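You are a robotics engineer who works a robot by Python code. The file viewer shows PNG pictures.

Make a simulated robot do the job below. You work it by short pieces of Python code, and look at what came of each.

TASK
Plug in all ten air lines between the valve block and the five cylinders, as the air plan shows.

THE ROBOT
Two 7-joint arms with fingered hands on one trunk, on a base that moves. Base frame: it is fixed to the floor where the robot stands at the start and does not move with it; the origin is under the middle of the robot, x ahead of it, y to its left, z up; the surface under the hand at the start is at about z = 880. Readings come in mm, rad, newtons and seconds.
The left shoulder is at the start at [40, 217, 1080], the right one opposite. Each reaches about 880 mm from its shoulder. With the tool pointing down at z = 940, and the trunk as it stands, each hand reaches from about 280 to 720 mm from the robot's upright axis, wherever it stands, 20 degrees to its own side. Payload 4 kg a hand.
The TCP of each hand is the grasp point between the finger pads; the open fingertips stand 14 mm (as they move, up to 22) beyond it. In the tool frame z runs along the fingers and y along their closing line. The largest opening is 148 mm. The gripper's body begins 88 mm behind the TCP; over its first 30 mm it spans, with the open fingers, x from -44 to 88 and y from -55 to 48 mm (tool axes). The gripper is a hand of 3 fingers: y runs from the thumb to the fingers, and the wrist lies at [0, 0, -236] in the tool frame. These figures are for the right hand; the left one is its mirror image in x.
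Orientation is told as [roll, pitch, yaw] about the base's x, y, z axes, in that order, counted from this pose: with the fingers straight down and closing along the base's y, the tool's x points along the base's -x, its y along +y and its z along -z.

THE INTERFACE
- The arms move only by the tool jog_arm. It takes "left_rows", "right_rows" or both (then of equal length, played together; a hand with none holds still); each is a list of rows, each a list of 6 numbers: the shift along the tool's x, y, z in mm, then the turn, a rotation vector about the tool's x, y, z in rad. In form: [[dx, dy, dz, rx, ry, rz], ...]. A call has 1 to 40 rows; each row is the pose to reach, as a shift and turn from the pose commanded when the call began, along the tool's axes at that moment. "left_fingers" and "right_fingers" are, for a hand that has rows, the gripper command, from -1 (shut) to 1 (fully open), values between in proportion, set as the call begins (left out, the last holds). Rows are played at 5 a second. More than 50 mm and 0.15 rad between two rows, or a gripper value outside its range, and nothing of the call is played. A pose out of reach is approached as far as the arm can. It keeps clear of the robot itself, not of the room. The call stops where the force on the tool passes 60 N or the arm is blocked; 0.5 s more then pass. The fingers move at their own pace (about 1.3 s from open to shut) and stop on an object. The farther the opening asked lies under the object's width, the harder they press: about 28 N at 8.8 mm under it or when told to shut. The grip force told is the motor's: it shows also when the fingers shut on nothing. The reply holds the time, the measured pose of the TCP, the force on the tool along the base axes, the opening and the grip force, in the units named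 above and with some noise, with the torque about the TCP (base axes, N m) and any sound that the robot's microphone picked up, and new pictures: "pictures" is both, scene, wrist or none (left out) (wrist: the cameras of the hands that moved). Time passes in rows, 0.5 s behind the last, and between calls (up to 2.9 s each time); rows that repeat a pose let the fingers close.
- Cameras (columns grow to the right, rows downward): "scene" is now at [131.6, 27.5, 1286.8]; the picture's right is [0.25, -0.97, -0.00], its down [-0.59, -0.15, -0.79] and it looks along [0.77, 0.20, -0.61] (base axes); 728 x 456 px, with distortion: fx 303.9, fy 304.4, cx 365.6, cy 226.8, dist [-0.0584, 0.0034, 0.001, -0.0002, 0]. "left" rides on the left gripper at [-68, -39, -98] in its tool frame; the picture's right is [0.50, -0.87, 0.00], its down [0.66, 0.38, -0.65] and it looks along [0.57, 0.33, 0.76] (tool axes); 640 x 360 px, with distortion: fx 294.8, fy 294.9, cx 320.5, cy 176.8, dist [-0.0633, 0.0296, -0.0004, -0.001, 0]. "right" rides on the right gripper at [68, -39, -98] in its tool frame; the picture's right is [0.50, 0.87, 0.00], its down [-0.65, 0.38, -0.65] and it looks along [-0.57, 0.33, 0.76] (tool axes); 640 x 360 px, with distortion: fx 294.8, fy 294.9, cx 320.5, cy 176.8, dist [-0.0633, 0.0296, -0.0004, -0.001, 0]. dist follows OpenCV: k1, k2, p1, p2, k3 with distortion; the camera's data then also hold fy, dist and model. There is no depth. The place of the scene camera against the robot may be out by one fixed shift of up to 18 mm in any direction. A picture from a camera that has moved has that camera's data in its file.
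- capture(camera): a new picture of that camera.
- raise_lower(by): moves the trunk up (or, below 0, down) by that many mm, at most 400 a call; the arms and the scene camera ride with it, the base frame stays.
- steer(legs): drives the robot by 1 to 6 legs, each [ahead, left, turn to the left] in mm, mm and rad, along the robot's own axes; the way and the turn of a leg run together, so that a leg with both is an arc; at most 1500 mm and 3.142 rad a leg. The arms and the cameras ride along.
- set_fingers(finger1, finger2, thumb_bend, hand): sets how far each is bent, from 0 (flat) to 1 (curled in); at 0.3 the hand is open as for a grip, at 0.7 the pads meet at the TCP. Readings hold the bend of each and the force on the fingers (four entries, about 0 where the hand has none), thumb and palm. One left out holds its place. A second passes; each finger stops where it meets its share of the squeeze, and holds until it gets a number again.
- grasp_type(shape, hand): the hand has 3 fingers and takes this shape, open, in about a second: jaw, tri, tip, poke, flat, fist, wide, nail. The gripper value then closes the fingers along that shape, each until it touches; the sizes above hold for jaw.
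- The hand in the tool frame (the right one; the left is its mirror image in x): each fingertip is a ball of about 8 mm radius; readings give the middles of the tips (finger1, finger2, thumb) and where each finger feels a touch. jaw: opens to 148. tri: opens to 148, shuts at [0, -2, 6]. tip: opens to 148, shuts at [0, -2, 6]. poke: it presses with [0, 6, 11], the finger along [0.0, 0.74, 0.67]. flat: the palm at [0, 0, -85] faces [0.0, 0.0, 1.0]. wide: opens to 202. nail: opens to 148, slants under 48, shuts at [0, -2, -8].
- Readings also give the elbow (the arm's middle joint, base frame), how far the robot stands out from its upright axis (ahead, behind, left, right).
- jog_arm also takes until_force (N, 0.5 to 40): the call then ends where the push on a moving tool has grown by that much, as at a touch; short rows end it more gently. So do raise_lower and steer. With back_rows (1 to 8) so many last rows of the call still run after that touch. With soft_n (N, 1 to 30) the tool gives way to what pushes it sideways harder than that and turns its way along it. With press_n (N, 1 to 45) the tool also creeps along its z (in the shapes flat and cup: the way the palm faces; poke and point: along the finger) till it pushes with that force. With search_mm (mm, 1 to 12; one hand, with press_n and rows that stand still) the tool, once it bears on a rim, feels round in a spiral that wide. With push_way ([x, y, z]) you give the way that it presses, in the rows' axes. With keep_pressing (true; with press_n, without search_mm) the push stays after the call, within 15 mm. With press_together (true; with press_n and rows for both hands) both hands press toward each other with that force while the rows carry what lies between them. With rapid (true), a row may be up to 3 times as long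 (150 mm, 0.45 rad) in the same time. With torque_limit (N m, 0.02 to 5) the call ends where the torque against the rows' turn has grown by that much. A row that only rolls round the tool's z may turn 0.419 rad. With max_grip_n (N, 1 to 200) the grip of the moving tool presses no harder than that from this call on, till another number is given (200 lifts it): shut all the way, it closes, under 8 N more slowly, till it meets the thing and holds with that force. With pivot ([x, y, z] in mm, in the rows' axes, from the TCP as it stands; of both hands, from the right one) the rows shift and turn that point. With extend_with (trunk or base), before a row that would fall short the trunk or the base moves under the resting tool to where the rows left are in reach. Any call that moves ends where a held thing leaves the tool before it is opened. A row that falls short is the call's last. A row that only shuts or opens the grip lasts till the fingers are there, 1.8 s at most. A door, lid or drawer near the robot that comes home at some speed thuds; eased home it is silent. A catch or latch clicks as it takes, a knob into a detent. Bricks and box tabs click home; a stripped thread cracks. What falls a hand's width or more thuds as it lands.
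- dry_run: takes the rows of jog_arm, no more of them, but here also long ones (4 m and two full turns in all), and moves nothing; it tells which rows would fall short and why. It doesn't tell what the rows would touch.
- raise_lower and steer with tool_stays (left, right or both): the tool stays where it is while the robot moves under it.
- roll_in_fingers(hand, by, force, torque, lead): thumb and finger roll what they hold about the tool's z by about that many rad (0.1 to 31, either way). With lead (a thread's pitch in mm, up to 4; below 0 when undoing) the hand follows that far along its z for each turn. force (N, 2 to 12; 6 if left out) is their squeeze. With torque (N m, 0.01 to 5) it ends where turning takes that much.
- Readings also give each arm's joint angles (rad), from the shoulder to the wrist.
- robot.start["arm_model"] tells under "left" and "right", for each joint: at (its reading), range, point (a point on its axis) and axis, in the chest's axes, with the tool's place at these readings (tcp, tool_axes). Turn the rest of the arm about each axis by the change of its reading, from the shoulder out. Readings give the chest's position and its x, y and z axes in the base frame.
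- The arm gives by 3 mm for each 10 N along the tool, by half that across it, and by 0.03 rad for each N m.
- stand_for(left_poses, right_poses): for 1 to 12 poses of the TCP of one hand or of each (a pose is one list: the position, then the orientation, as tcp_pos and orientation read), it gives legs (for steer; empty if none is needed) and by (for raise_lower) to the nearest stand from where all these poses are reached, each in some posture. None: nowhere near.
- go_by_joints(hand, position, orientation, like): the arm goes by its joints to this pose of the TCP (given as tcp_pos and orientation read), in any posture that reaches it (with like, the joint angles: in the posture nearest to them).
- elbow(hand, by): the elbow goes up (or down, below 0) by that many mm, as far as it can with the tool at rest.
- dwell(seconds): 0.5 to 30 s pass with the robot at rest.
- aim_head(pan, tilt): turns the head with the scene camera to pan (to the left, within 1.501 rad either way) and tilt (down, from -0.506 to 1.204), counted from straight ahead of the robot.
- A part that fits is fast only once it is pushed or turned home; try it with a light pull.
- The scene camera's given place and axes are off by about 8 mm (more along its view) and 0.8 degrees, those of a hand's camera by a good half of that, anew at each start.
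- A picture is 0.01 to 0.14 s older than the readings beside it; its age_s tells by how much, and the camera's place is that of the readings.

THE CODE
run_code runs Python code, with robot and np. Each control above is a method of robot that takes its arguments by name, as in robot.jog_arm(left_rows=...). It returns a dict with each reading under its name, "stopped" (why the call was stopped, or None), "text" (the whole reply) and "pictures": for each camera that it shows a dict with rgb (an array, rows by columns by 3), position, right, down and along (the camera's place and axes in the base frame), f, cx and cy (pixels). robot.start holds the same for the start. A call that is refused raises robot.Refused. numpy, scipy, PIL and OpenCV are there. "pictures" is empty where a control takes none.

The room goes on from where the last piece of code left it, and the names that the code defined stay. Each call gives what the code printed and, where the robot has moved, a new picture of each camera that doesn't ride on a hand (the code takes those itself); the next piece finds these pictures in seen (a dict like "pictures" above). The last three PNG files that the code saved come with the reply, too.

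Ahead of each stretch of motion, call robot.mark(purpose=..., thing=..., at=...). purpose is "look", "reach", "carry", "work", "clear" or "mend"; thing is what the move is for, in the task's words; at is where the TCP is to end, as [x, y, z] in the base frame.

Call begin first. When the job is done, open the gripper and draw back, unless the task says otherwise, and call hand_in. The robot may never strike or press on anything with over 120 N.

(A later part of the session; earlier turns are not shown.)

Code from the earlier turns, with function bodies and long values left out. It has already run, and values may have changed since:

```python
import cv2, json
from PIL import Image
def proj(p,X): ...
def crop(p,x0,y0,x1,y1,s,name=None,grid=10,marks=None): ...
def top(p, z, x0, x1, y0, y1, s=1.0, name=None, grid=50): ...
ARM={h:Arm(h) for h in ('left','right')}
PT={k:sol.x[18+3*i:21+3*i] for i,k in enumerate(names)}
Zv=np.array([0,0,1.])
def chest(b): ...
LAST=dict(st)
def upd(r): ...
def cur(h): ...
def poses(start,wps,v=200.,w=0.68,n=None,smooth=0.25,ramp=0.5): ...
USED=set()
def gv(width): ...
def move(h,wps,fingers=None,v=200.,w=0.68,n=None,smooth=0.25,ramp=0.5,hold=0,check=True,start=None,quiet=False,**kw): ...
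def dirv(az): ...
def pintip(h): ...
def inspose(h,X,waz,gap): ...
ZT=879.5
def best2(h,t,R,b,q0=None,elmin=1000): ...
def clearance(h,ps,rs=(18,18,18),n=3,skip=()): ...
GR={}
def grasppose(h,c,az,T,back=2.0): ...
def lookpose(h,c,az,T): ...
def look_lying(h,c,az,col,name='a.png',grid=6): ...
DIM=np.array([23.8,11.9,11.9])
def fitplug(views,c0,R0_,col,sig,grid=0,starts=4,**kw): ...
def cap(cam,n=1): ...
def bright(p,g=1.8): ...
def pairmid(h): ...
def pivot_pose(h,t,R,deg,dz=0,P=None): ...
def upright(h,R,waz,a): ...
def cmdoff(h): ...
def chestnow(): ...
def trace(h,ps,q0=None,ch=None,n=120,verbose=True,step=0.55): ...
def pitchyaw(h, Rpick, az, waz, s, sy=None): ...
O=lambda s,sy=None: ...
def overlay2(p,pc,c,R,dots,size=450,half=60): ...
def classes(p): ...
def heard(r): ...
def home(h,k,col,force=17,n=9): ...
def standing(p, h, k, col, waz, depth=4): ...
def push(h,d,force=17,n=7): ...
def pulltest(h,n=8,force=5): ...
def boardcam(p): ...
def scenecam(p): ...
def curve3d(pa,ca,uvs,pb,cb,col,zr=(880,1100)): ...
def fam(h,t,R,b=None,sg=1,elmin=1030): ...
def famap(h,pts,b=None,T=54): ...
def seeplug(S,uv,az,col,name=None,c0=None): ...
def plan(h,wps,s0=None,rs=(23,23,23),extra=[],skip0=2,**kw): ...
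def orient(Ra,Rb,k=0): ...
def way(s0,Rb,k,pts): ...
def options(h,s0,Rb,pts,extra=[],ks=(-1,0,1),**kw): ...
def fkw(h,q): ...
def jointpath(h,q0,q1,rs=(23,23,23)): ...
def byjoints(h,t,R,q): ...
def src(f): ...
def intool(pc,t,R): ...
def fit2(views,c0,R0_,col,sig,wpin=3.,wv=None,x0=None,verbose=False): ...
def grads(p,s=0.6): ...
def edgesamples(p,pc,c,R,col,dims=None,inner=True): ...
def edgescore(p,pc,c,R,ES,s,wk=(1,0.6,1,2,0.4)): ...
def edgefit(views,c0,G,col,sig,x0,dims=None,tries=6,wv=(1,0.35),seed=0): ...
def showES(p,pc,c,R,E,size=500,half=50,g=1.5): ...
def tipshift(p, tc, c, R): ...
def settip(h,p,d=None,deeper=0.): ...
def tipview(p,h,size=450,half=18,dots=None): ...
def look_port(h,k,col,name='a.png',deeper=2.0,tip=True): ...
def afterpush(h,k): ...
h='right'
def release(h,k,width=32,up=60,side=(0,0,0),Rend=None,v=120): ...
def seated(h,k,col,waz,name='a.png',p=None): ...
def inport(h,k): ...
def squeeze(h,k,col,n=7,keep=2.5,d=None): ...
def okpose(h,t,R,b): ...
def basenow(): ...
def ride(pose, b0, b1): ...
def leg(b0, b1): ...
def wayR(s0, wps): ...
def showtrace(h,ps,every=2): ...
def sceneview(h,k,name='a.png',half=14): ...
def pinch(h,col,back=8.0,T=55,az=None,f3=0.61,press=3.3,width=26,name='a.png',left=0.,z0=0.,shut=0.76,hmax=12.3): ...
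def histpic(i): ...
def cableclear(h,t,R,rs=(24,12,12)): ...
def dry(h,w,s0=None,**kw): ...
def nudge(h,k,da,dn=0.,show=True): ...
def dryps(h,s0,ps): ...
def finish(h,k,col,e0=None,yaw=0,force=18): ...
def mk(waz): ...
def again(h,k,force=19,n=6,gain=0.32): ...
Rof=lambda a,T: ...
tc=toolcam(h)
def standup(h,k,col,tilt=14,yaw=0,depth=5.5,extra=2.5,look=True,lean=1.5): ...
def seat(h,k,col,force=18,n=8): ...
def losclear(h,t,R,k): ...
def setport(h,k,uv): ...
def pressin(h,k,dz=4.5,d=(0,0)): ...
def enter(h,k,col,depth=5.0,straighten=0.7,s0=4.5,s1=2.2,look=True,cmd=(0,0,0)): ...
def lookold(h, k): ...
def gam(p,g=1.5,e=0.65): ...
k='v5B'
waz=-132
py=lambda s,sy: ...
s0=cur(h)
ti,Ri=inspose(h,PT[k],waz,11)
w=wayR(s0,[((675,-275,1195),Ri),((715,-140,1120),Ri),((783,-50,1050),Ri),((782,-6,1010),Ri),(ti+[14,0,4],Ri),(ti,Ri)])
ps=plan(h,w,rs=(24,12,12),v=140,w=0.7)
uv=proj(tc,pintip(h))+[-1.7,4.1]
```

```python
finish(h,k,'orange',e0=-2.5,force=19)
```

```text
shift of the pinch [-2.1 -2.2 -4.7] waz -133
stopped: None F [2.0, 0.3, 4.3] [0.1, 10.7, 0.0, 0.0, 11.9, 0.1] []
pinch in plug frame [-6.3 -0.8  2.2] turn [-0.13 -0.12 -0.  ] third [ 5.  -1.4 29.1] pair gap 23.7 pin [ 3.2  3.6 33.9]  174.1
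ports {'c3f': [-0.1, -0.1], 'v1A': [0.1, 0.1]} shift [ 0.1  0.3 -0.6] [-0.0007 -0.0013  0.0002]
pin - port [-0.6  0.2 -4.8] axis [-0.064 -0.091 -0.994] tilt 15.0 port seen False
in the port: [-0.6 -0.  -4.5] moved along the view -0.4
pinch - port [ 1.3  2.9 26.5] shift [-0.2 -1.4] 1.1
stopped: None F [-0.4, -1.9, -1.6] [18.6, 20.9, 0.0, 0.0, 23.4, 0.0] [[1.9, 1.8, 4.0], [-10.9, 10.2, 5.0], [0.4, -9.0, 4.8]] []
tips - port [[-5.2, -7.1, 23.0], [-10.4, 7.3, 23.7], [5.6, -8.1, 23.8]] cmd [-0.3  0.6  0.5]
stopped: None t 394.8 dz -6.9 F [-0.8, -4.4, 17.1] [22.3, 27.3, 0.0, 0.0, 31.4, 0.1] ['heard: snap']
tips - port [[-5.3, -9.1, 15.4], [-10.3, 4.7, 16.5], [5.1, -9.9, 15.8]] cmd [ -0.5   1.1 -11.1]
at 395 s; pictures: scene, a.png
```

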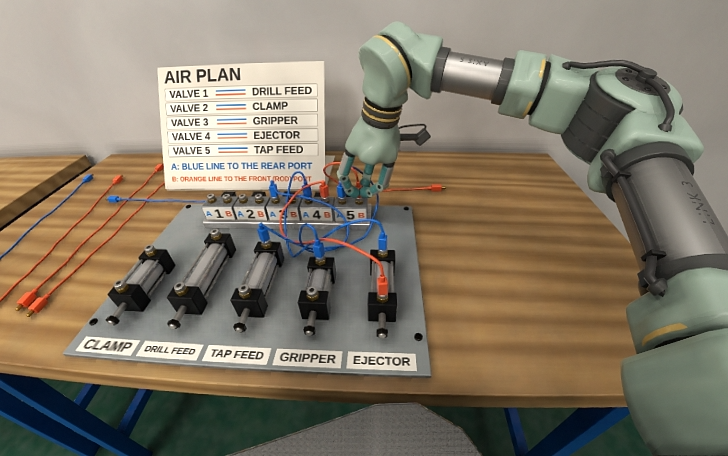

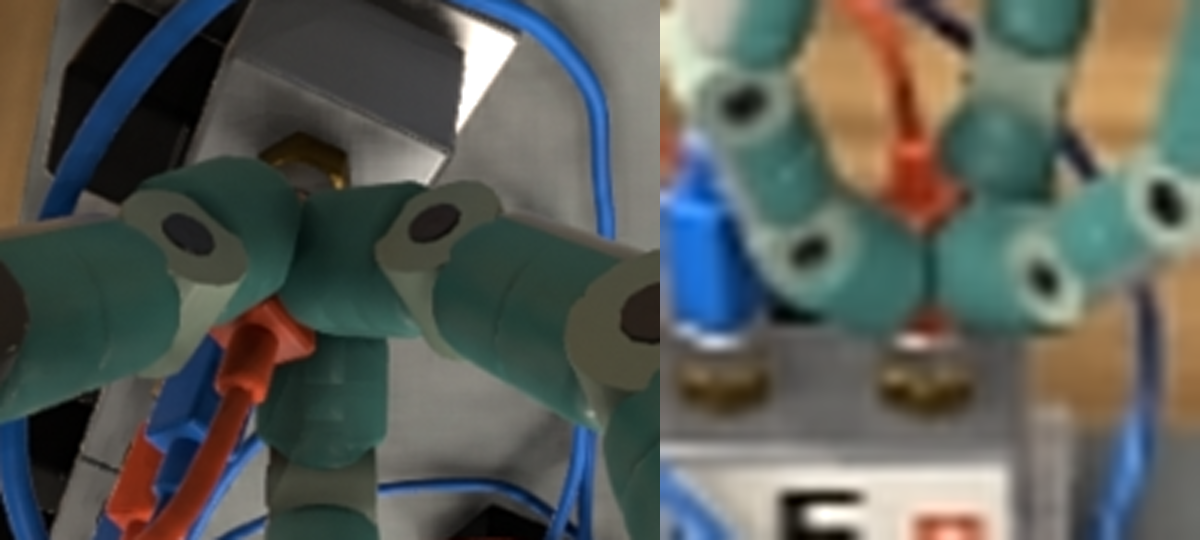

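```python
h='right'
robot.mark(purpose='clear',thing='orange line plug in valve port 5B',at=[720,-17,1062])
r=release(h,'v5B',width=26,up=90,side=(-10,-14,0))
seated(h,'v5B','orange',-137)
S=cap('scene',6); Image.fromarray(cv2.resize(bright(S,1.2)['rgb'],None,fx=2,fy=2,interpolation=cv2.INTER_CUBIC)).save('b.png')
```

```text
stopped: None t 397.1 F [0.4, -0.5, 0.0] [0.0, 0.1, 0.0, 0.0, 0.1, 0.0] []
gap under the plug [ 0.  -0.1  2.8] {'x': [-2.78, 0.13, 0.07, -0.12, -0.03, 0.02], 'n': '', 'rms': 164.3}
at 397 s; pictures: scene, a.png, b.png
```

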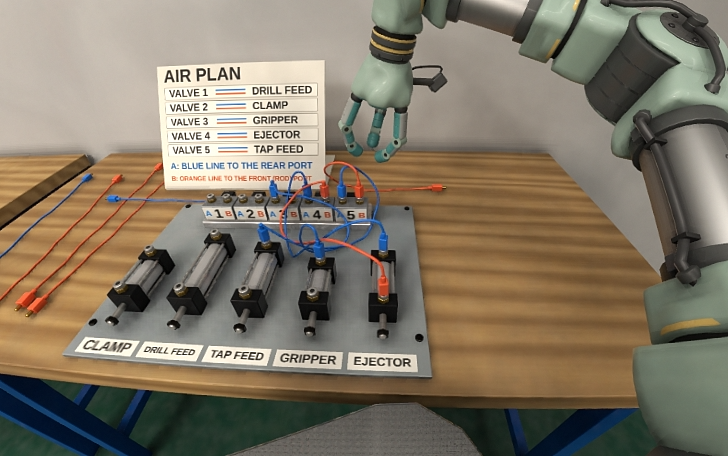

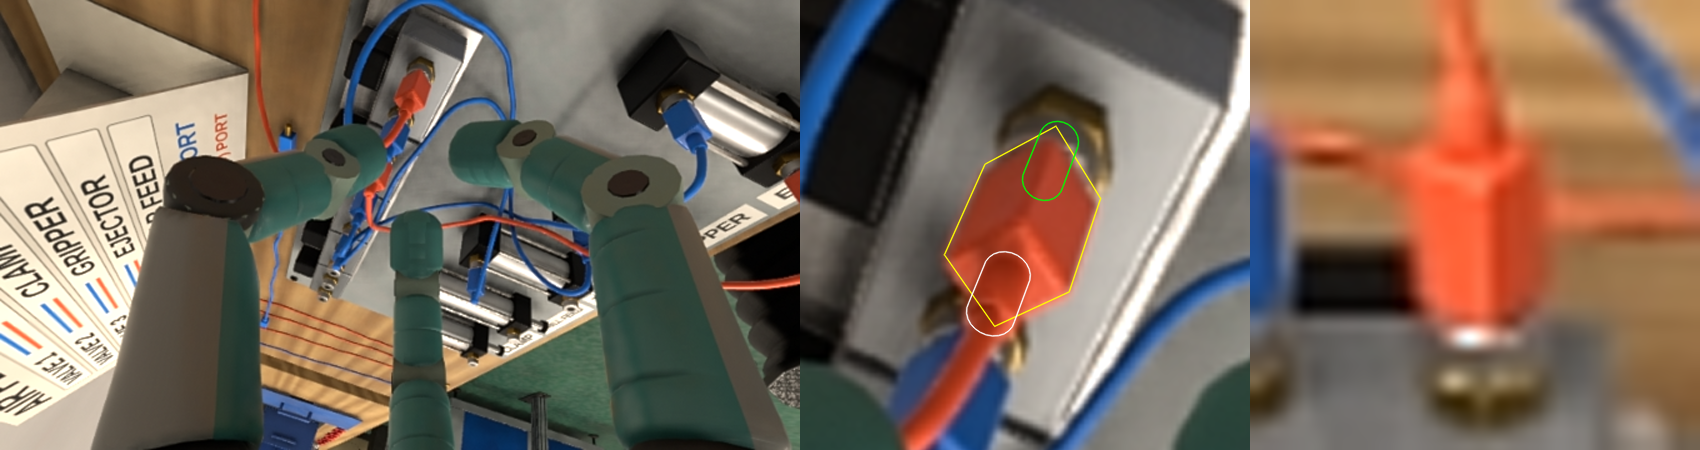

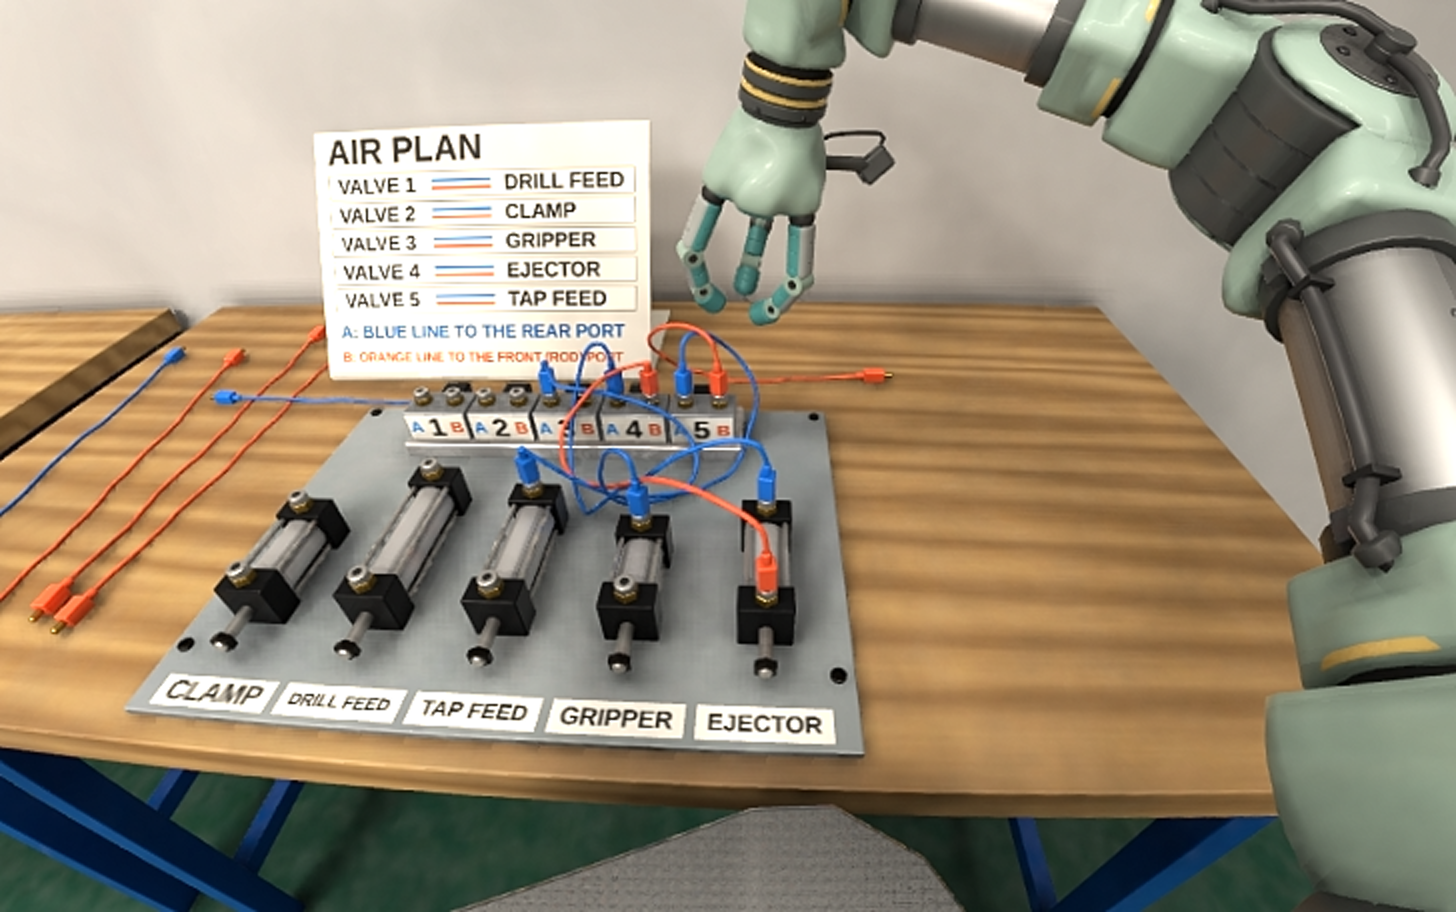

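```python
S=cap('scene',8)
c,az=seeplug(S,(437,188),-90,'orange','a.png')
for T in (50,55,60):
    print(T,[okpose(h,*grasppose(h,c,az,T,8),b) for b in (None,[114.9,9.2,0.45,0],[112,-10,0.45,0],[112,-10,0.1,0],[105,-80,0.3,0],[105,-80,0.45,0])])
print(LAST['right_joint angles'],LAST['right_elbow'])
print(ARM['right'].lim.round(2).tolist())
for waz in range(-180,180,30): print(waz,okpose(h,*inspose(h,PT['c3f'],waz,11),None))
Image.fromarray(crop(bright(S,1.2),240,140,470,310,6)).save('b.png')
```

```text
plug [ 860.7 -182.3  885.5] az -88.9 54.6
50 ['-1.0/-1.0', ' 0.3/ 0.5', ' 0.3/ 0.3', '-1.0/-1.0', '-1.0/-1.0', '-1.0/-1.0']
55 ['-1.0/-1.0', ' 0.3/ 0.4', '-1.0/-1.0', '-1.0/-1.0', '-1.0/-1.0', '-1.0/-1.0']
60 ['-1.0/-1.0', '-1.0/-1.0', '-1.0/-1.0', '-1.0/-1.0', '-1.0/-1.0', '-1.0/-1.0']
[2.049, 0.621, -1.674, 1.433, -1.89, 1.892, 0.737] [535.0, -289.5, 1220.4]
[[-1.15, 2.97], [-0.4, 2.57], [-2.57, 2.57], [0.03, 2.51], [-2.86, 2.86], [-2.86, 2.86], [-3.0, 3.0]]
-180  0.4/ 0.4
-150  0.6/ 0.6
-120  0.5/ 0.5
-90  0.6/ 0.6
-60  0.8/ 0.5
-30  0.7/ 0.2
0  0.5/ 0.0
30  0.4/-1.0
60  0.3/-1.0
90  0.2/-1.0
120  0.1/ 0.1
150  0.3/ 0.3
at 397 s; pictures: a.png, b.png
```

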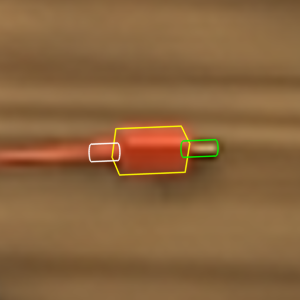

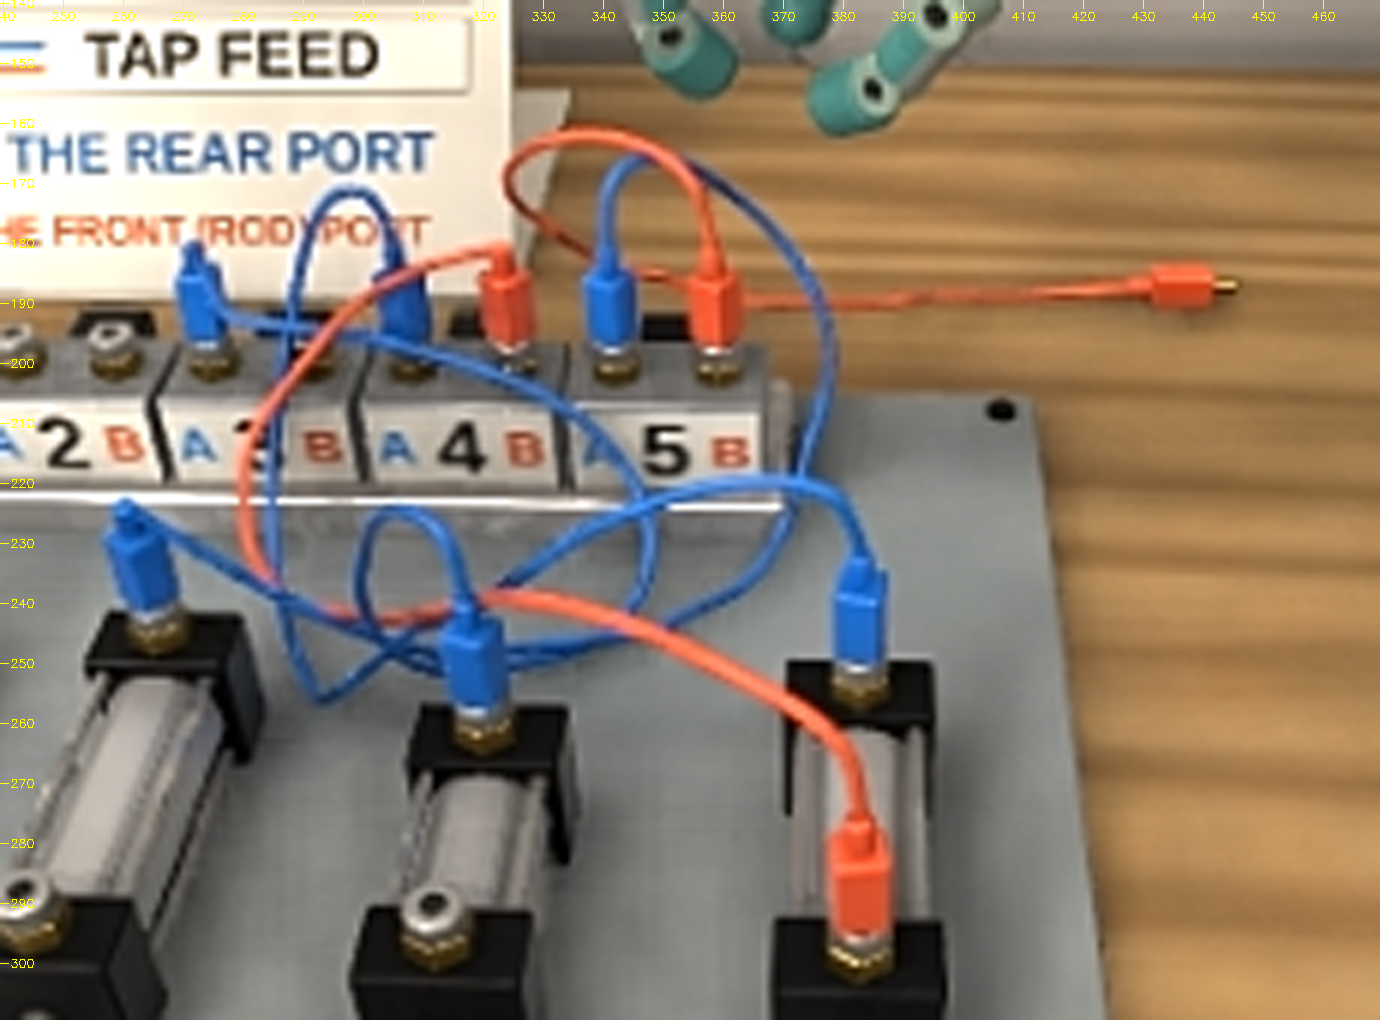

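```python
b0=basenow(); b1=np.array([114.5,9.2,0.46]); print(leg(b0,b1))
s0=cur(h); T=52; tl,Rl=lookpose(h,c,az,T); tg,Rg=grasppose(h,c,az,T,8)
ch=chest([*b1,-2])
print(best2(h,*s0,[*b1,-2])); print(best2(h,tg,Rg,[*b1,-2]))
q0=fam(h,*s0,[*b1,-2])[1]
pts=[(s0[0]+[25,-70,10],0.3),(tl+[-25,0,75],0.9),(tl,1)]
for k in (-1,0,1):
    tw=orient(s0[1],Rl,k).tw
    if abs(tw)>4.9: continue
    ps=poses(s0,way(s0,Rl,k,pts),w=0.72); print(k,round(tw,2),len(ps),clearance(h,ps,(23,23,23))); trace(h,ps+[(tg,Rg)],q0=np.array(LAST['right_joint angles'])+[0,0.1,0,0.3,0,0,0],ch=ch)
print(robot.start['left_joint angles'],robot.start['right_joint angles'],ARM['left'].lim.round(2).tolist())
```

```text
[-0.4, 0.1, 0.172]
 [+1] 0.88 [2.1, 0.9, -1.7, 1.6, -2.0, 2.0, 0.8] E[570, -300, 1200] [-1] 0.39 [2.1, 0.9, -1.7, 1.6, 2.5, -2.0, -1.1] E[570, -300, 1200] D495
 [+1] 0.49 [1.3, 0.1, 0.3, 0.5, 1.0, 2.3, -1.5] E[590, -50, 1010] [-1] 0.48 [1.6, 0.4, -2.1, 0.5, 2.1, -2.3, -2.3] E[610, -110, 1080] D636
0 -0.86 13 [(17.9, 'table', 'th', 12), (24.9, 'board', 'f2', 12), (53.9, 'valves', 'palm', 12)]
cost 0.65 end [ 1.7  0.4 -2.3  0.5 -2.5  2.3 -0.8] elbow [ 608. -106. 1092.] min margin 0.24 (j3) elbow z options 1083..1102
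[2.463, 0.375, -2.391, 0.66, -1.868, 2.637, -2.555] [2.161, 0.485, -1.318, 1.775, -1.897, 2.499, 2.07] [[-1.15, 2.97], [-0.4, 2.57], [-2.57, 2.57], [0.03, 2.51], [-2.86, 2.86], [-2.86, 2.86], [-3.0, 3.0]]
at 397 s; pictures: none, as the robot has not moved
```

```python
robot.mark(purpose='reach',thing='free plug of the orange line of valve 5',at=tg.round().tolist())
r=upd(robot.steer(legs=[leg(b0,b1)],tool_stays='right')); print(r['stopped'],r['robot x, y, heading'],r['right_tcp_pos'],r['right_joint angles'],r['right_elbow'])
s0=cur(h); pts=[(s0[0]+[25,-70,10],0.3),(tl+[-25,0,75],0.9),(tl,1)]
w=way(s0,Rl,0,pts); ps=plan(h,w,s0,extra=[(tg,Rg)],w=0.72)
```

```text
None [107.7, 13.2, 0.46] [723.1, -18.3, 1061.5] [2.119, 0.86, -1.716, 1.595, -1.941, 1.957, 0.792] [561.0, -299.8, 1212.6]
rows 13 [(0.9, 'table', 'th', 11), (12.4, 'board', 'f2', 11), (53.9, 'valves', 'palm', 10)]
cost 0.60 end [ 1.7  0.3 -2.3  0.5 -2.5  2.3 -0.8] elbow [ 606. -103. 1089.] min margin 0.25 (j3) elbow z options 1080..1097
every row is in reach
at 399 s; pictures: scene
```

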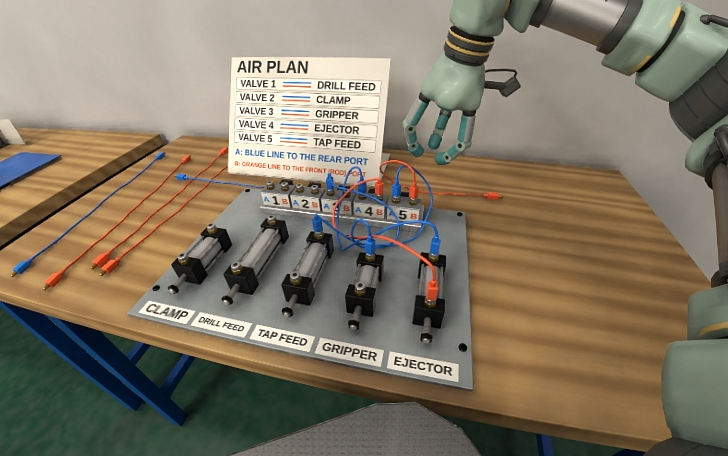

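```python
r=move(h,w,fingers=gv(28),w=0.72,start=s0)
c,az=look_lying(h,c,az,'orange')
```

```text
stopped: None | t 402.8 | chest [117.0, 11.1, 1077.3]
tcp_pos [857.6, -159.1, 916.2]; orientation [0.564, 0.75, 2.336]; ft_force [-0.3, -0.2, 0.0]; wrist_torque [0.0, 0.03, -0.01]; grip_width 28.3; gripper_force 0.1; bend [0.62, 0.62, 0.62]; finger forces [0.0, 0.1, 0.0, 0.0, 0.1, 0.0]; fingertips [[18.9, 11.1, 5.8], [-18.9, 11.2, 6.2], [1.1, -22.6, 5.8]]; joint angles [1.738, 0.307, -2.452, 0.546, -2.337, 2.234, -0.803]; elbow [603.7, -95.5, 1114.1]
  * right joints allow a turn about the tool's z of: [3.84, -2.094]
plug [ 860.3 -184.1  885.6] az -91.2 {'x': [1.8, -0.36, 0.17, 0.01, 0.01, -0.04], 'n': '', 'rms': 170.4}
at 403 s; pictures: scene, a.png
```

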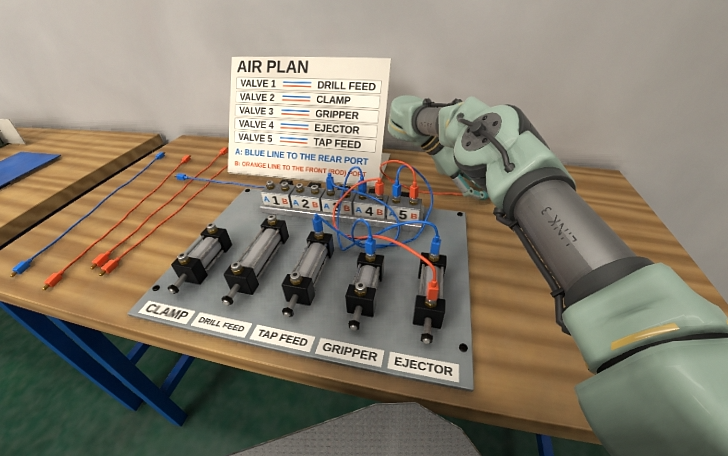

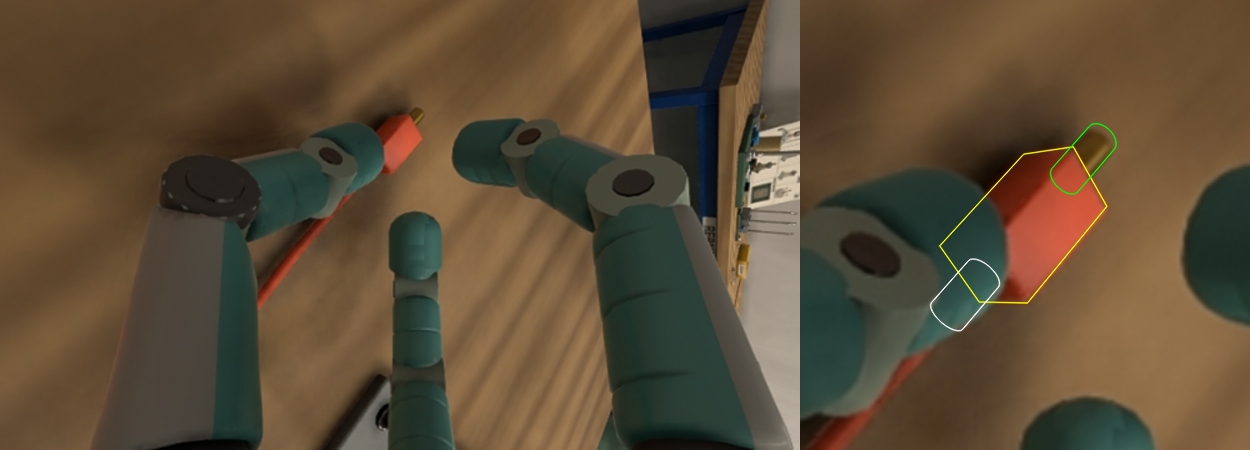

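```python
p=pinch(h,'orange',back=8,T=52,width=24,press=3.5)
print(LAST['right_joint angles'])
```

```text
down None F [0.4, 0.1, 3.6] [0.0, 0.4, 0.0, 0.0, 4.2, 0.0] tip heights [8.7 9.3] [None, [-24.3, 9.7, 10.0], [-5.0, -20.0, 14.3]]
shut F [1.0, -0.3, 1.8] [0.0, 10.6, 0.0, 0.1, 11.7, 0.0] [[20.3, 12.0, 5.9], [-9.3, 11.1, 5.0], [-0.3, -10.2, 6.3]]
pinch in plug frame [-6.3 -0.5  0.9] turn [-0.13  0.02  0.03] third [10.6 -1.3 22.8] pair gap 23.2 pin [10.8  8.  30.1]  250.0
[1.67, 0.305, -2.452, 0.445, -2.328, 2.204, -0.819]
at 407 s; pictures: scene, a.png
```

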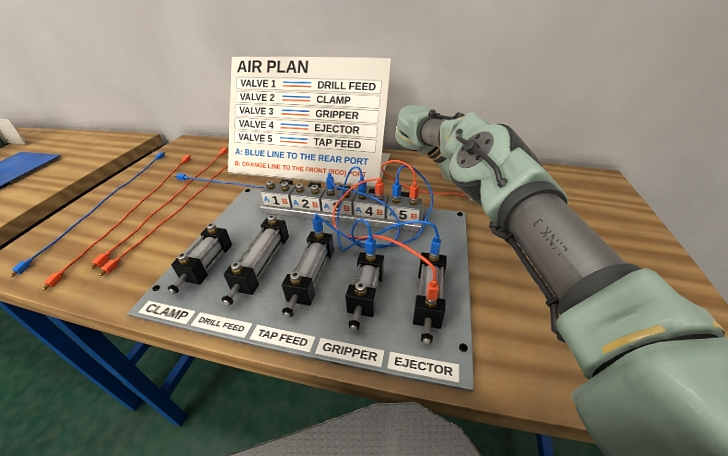

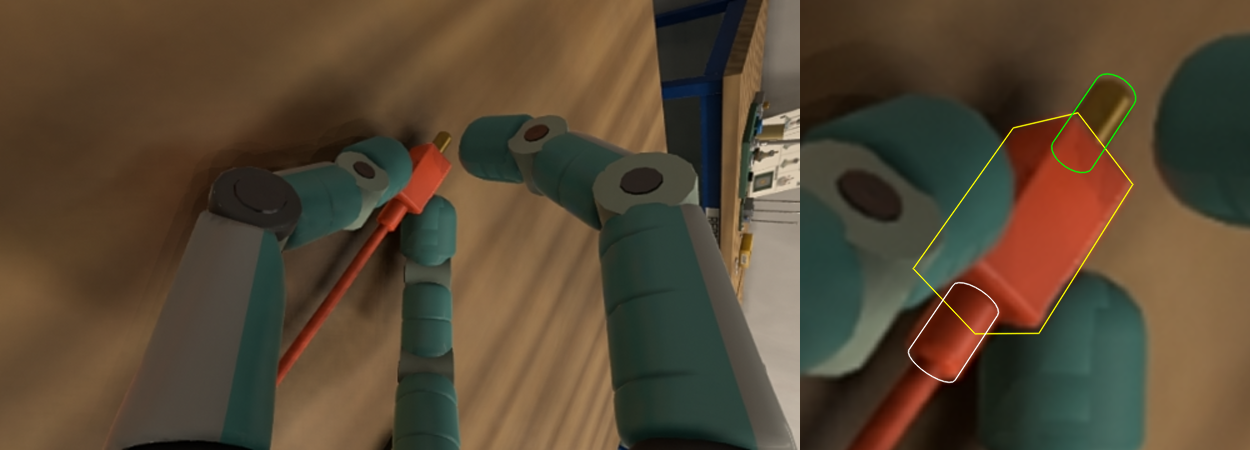

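```python
s0=cur(h); k='c3f'; Rp=s0[1]; az=GR[h]['az']
def carry(waz):
    ti,Ri=inspose(h,PT[k],waz,11); O=lambda s,sy:pitchyaw(h,Rp,az,waz,s,sy)
    return wayR(s0,[(s0[0]+[-3,3,30],Rp),((800,-150,1030),O(0.45,0.1)),((680,-10,1130),O(0.85,0.5)),((540,150,1090),O(1,0.95)),(ti+[0,0,40],Ri),(ti,Ri)])
for waz in (-120,-140,-160,-180):
    w=carry(waz); ps=poses(s0,w,w=0.72); print(waz,len(ps),clearance(h,ps[3:],(24,12,12))); trace(h,ps); print(dryps(h,s0,ps))
```

```text
-120 21 [(18.6, 'port c3f', 'f1', 17), (29.3, 'cyl3', 'f1', 17), (43.5, 'rod3', 'f1', 17)]
cost 1.06 end [ 1.6  0.5 -1.2  2.4 -2.6  2.1  1.7] elbow [ 610. -150. 1095.] min margin 0.14 (j4) elbow z options 1056..1393
every row is in reach
-140 21 [(18.2, 'port c3f', 'f1', 17), (29.6, 'cyl3', 'f1', 17), (42.7, 'rod3', 'f1', 17)]
cost 1.20 end [ 1.8  0.4 -1.4  2.3 -2.7  2.2  2.1] elbow [ 598. -105. 1151.] min margin 0.16 (j5) elbow z options 1123..1387
every row is in reach
-160 21 [(18.9, 'port c3f', 'f1', 17), (30.4, 'cyl3', 'f1', 17), (42.3, 'rod3', 'f1', 17)]
cost 1.27 end [ 1.9  0.2 -1.5  2.2 -2.6  2.3  2.4] elbow [ 573.  -60. 1199.] min margin 0.19 (j3) elbow z options 1173..1360
every row is in reach
-180 22 [(19.7, 'port c3f', 'f1', 18), (30.9, 'cyl3', 'f1', 18), (42.3, 'rod3', 'f1', 18)]
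cost 1.27 end [ 1.9  0.1 -1.6  2.1 -2.7  2.5  2.5] elbow [ 555.  -20. 1204.] min margin 0.14 (j3) elbow z options 1191..1313
every row is in reach
at 407 s; pictures: scene
```

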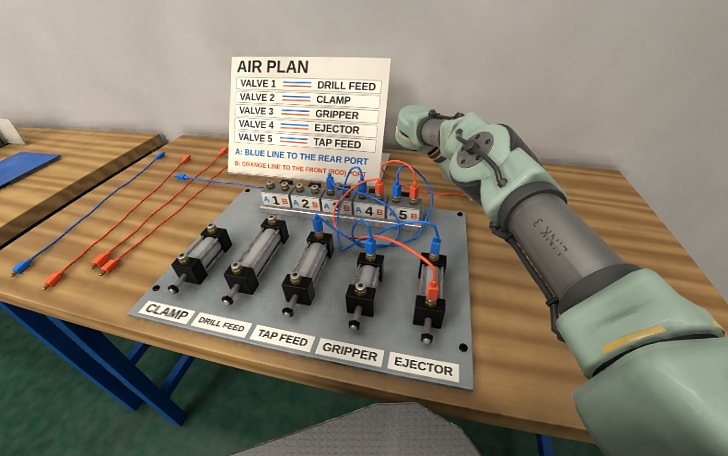

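```python
waz=-150; w=carry(waz)
robot.mark(purpose='carry',thing='orange line plug to the front port of TAP FEED',at=w[-1][0].round().tolist())
r=move(h,w,w=0.72,start=s0,until_force=None) if False else move(h,w,w=0.72,start=s0)
look_port(h,k,'orange',deeper=0.7)
```

```text
stopped: None | t 412.1 | chest [114.8, 12.5, 1077.7]
tcp_pos [514.6, 172.5, 987.2]; orientation [-0.331, -0.566, 1.0]; ft_force [0.2, 0.3, 0.1]; wrist_torque [-0.03, 0.01, 0.0]; grip_width 16.6; gripper_force 10.7; bend [0.61, 0.68, 0.68]; finger forces [0.1, 10.5, 0.1, 0.0, 10.5, 0.0]; fingertips [[20.3, 12.0, 5.9], [-9.3, 11.1, 5.0], [-0.3, -10.2, 6.3]]; joint angles [1.897, 0.288, -1.517, 2.307, -2.599, 2.199, 2.334]; elbow [580.8, -82.9, 1197.0]
  * right_touch: [-, [-7.1, 5.5, 5.1], [-2.4, -5.7, 5.6]]
  * right joints allow a turn about the tool's z of: [0.873, -6.283]
pinch in plug frame [-6.8 -0.4  1.6] turn [-0.12  0.02  0.04] third [10.  -1.1 23.5] pair gap 23.2 pin [10.7  7.7 31. ]  232.0
ports {'c2f': [-0.1, -0.1], 'c3f': [0.0, -0.1], 'v2A': [0.1, -0.1]} shift [ 0.5 -1.1 -1.8] [-0.0005  0.0009 -0.0006]
tip (0.0, 1.9, [-0.1]) pin - port [ 0.5  0.2 10.1] axis [ 0.004 -0.011 -1.   ] tilt 37.0 port seen True
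at 412 s; pictures: scene, a.png
```

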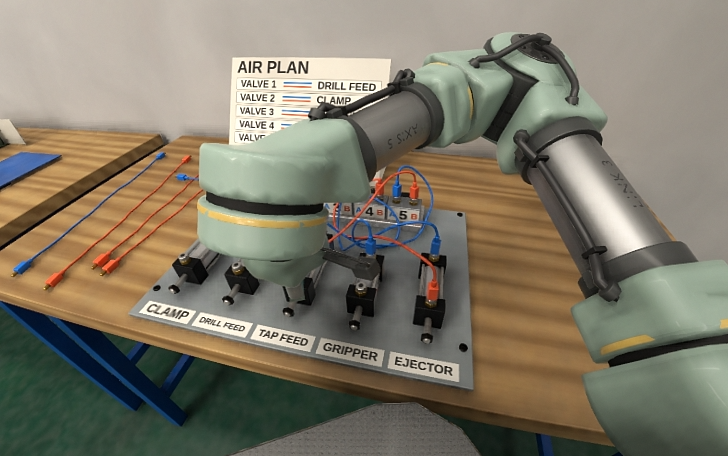

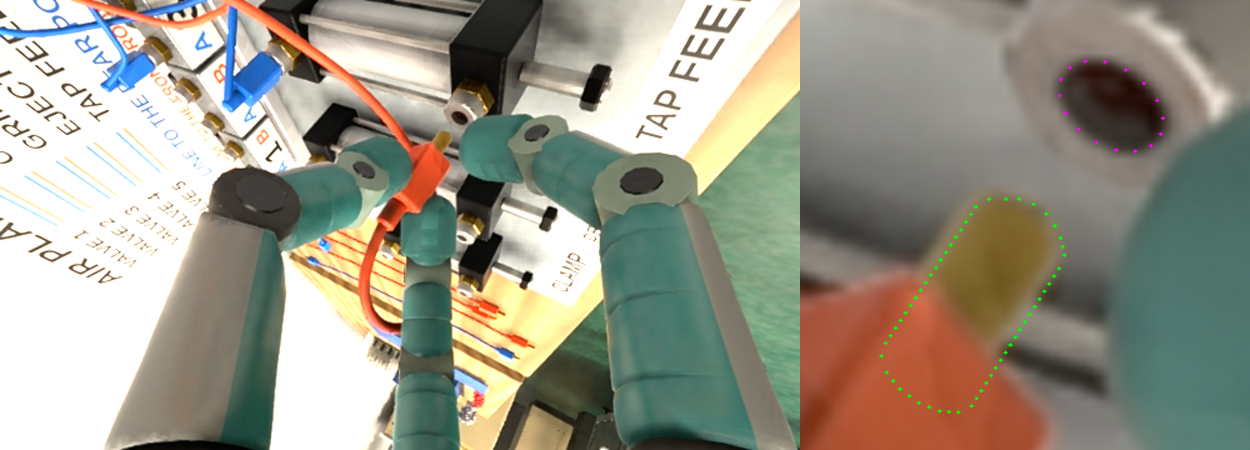

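```python
nudge(h,k,0.5,-1.1,show=False)
robot.mark(purpose='work',thing='orange line plug into the front port of TAP FEED',at=(GR[h]['pose'][0]-[0,0,15]).round().tolist())
enter(h,k,'orange'); inport(h,k)
```

```text
pin - port [ 0.8 -0.2  9.9]
rows 11 stopped:  F [-0.4, -0.6, 2.8] [0.1, 10.3, 0.0, 0.0, 10.0, 0.0] []
pinch in plug frame [-5.8 -0.4  0.9] turn [-0.13  0.01  0.03] third [11.  -2.  22.4] pair gap 21.3 pin [11.3  7.4 29.7]  233.6
ports {'v1B': [0.2, 0.2], 'v2B': [-0.2, -0.1]} shift [ 0.1 -0.5  0.4] [ 0.0001 -0.0008 -0.0004]
pin - port [ 0.8  1.1 -3.3] axis [-0.005  0.01  -1.   ] tilt 37.0 port seen False
in the port: [ 0.1 -0.1 -2.3] moved along the view -1.6
at 415 s; pictures: scene, a.png
```

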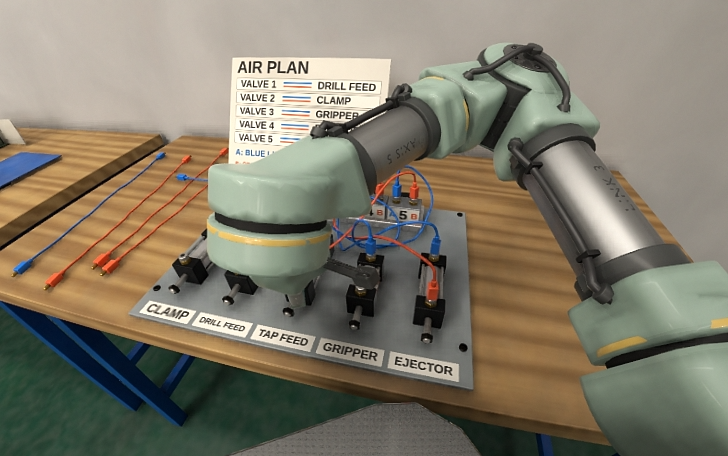

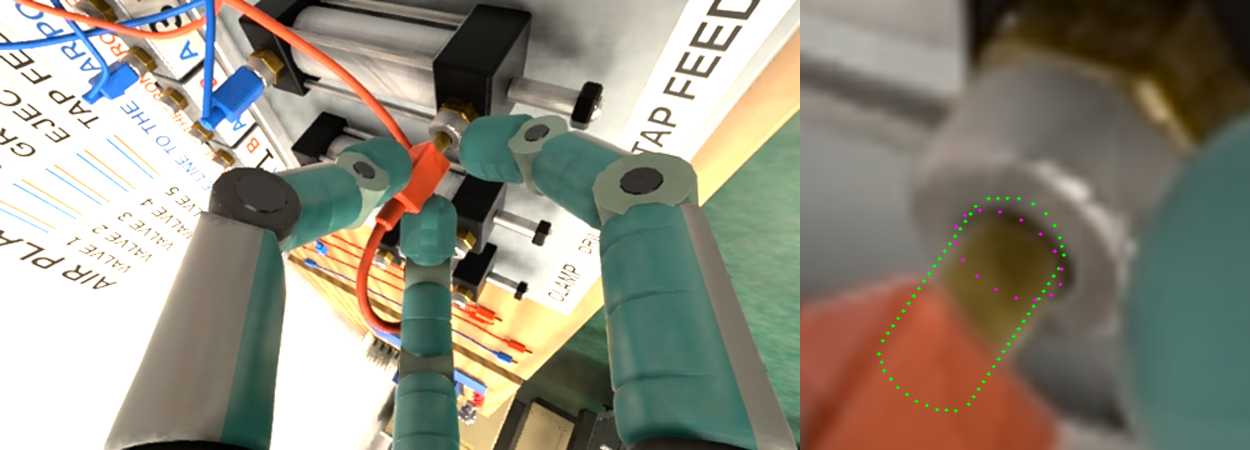

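```python
finish(h,k,'orange',e0=-2.5,force=19); print(USED)
```

```text
shift of the pinch [-1.4 -0.6 -4.7] waz -150
stopped: None F [1.3, 0.9, 4.6] [0.0, 10.8, 0.0, 0.1, 11.0, 0.0] []
pinch in plug frame [-4.7 -0.6  2.1] turn [-0.12 -0.08 -0.  ] third [ 4.2 -2.1 28.3] pair gap 21.3 pin [ 1.7  2.7 33.3]  166.0
ports {'c1r': [0.1, 0.2], 'v1A': [-0.0, 0.1], 'v1B': [0.0, 0.0], 'v2A': [-0.1, -0.2]} shift [-0.2 -0.4  1. ] [ 0.0013 -0.001  -0.0004]
pin - port [ 0.2  0.3 -6.8] axis [-0.063 -0.039 -0.997] tilt 14.0 port seen False
in the port: [ 0.2 -0.  -6.4] moved along the view -0.5
pinch - port [ 2.   1.1 23.1] shift [-0.8 -0.4] 1.3
stopped: None F [-2.1, -1.1, -0.3] [18.5, 18.1, 0.0, 0.0, 20.9, 0.1] [[1.1, 0.9, 5.0], [-9.9, 8.8, 6.7], [-0.2, -10.1, 6.1]] []
tips - port [[-6.7, -6.3, 22.2], [-7.8, 7.3, 21.8], [3.5, -10.7, 22.7]] cmd [-0.3  1.3  0.3]
stopped: None t 421.3 dz -13.7 F [-7.3, -7.7, 5.9] [0.0, 0.1, 0.0, 0.0, 20.8, 0.0] ['heard: snap']
tips - port [[-9.3, -5.8, 13.0], [-21.5, -1.3, 7.0], [-3.1, -13.8, 10.0]] cmd [ 3.   4.2 -3.6]
{'c4r', 'v4A', 'v3A', 'c3f', 'c3r', 'v5B', 'v5A', 'v4B', 'c5f', 'c5r'}
at 421 s; pictures: scene, a.png
```

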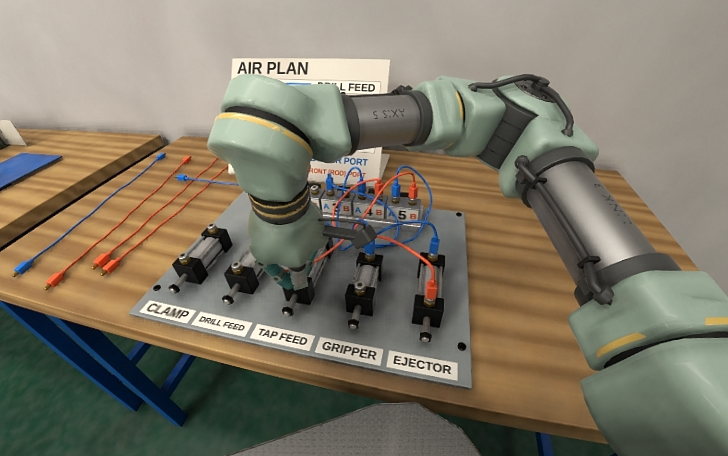

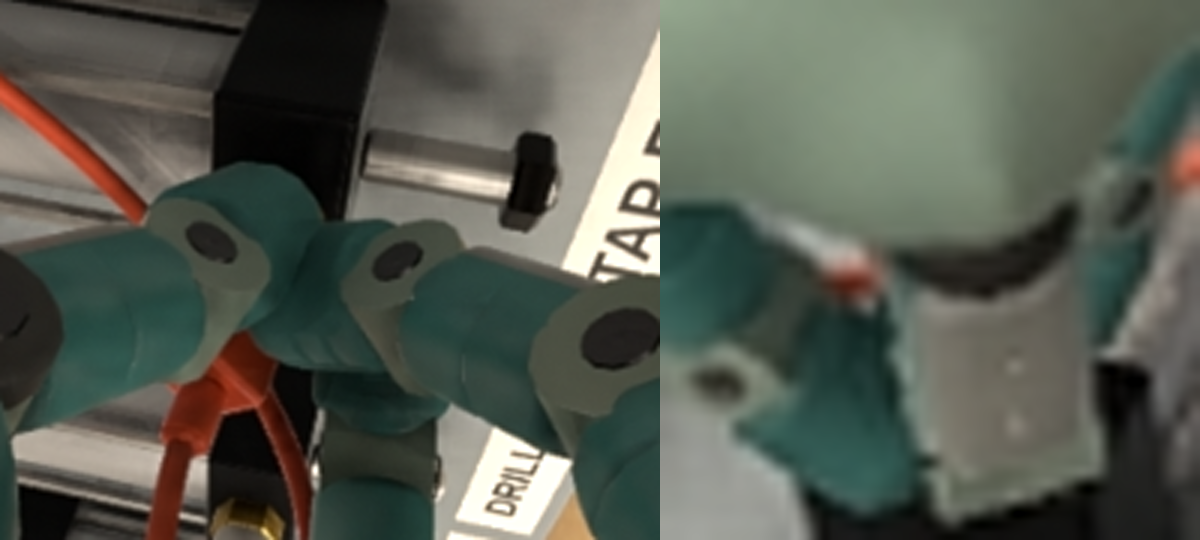

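```python
robot.mark(purpose='clear',thing='orange line plug in the front port of TAP FEED',at=[495,160,1060])
r=release(h,k,width=32,up=105,side=(-14,-10,0))
seated(h,k,'orange',-150)
```

```text
stopped: None t 423.7 F [-0.2, -1.5, -0.5] [0.0, 0.0, 0.0, 0.0, 0.1, 0.0] []
gap under the plug [ 0.3 -0.2  2.7] {'x': [-2.65, 0.33, -0.11, -0.04, -0.04, 0.01], 'n': '', 'rms': 152.6}
at 424 s; pictures: scene, a.png
```

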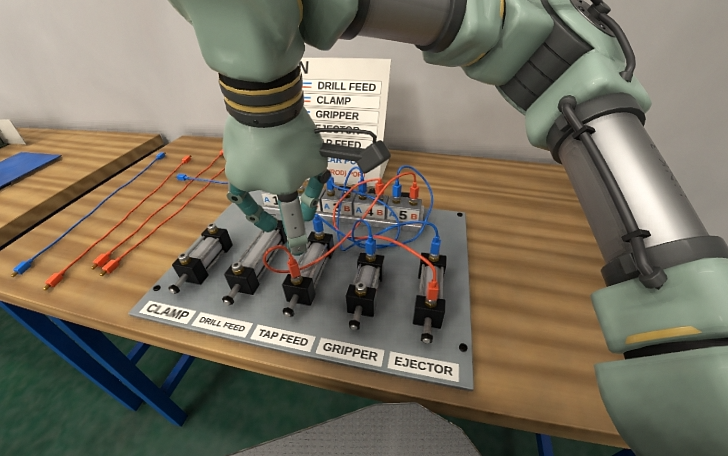

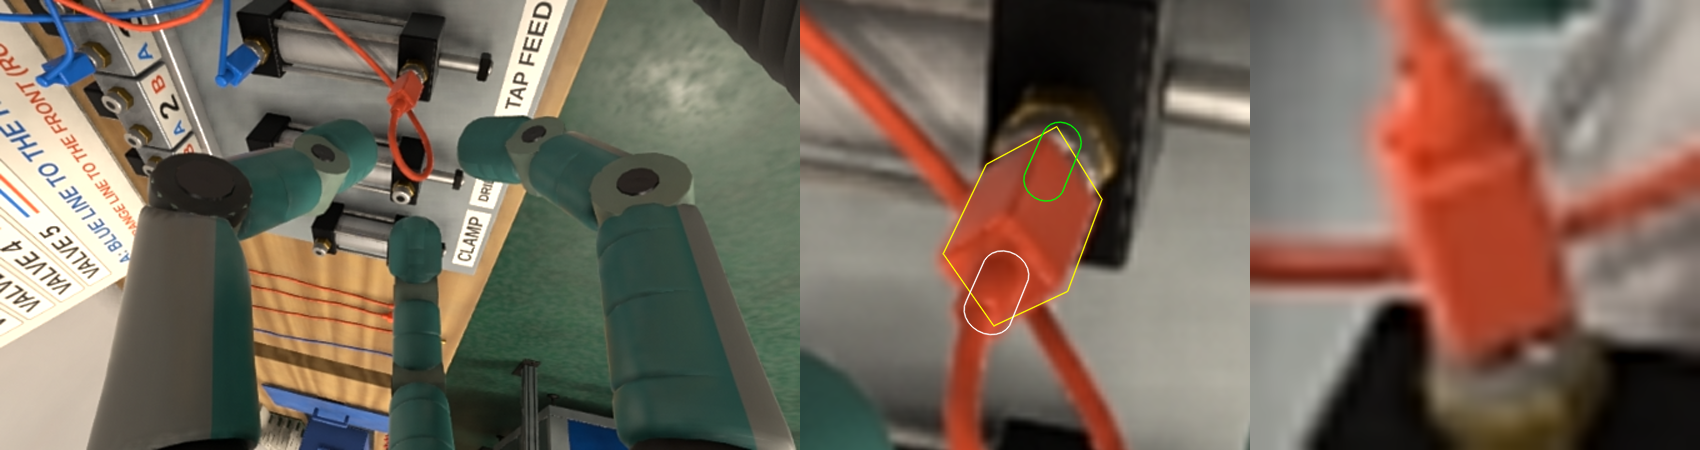

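```python
S=cap('scene',8); pc=scenecam(S); S5=S
q=dict(pc); q['rgb']=bright(S,1.15)['rgb']
top(q,ZT+4,380,1120,60,900,1.4,'a.png')
Image.fromarray(crop(bright(S,1.2),0,130,260,310,5)).save('b.png')
for kk,cc,wz in (('c3f','orange',-150),('c5f','orange',-150),('c5r','blue',-150),('c4r','blue',-150)):
    best_=None
    for wz in (-180,-160,-140,-120):
        w_=dirv(wz); Rw=np.c_[-Zv,np.cross(w_,-Zv),w_]; cw=PT[kk]+[0,0,DIM[0]/2]
        c_,R_,info=fitplug([(S,pc)],cw,Rw,cc,[3,.2,.2,.2,.01,.01],starts=2)
        if best_ is None or info['rms']<best_[0]: best_=(info['rms'],(c_-cw).round(1),wz)
    print(kk,best_)
print(LAST['left_tcp_pos'],LAST['left_orientation'],LAST['right_tcp_pos'])
```

```text
c3f (76.4, array([-0. ,  0.1,  0.7]), -160)
c5f (81.6, array([0. , 0. , 0.9]), -120)
c5r (65.1, array([0. , 0.1, 2.2]), -180)
c4r (69.4, array([-0. ,  0. ,  0.7]), -180)
[440.7, 535.5, 1231.6] [0.0, 0.002, 0.459] [496.4, 156.3, 1063.0]
at 424 s; pictures: a.png, b.png
```

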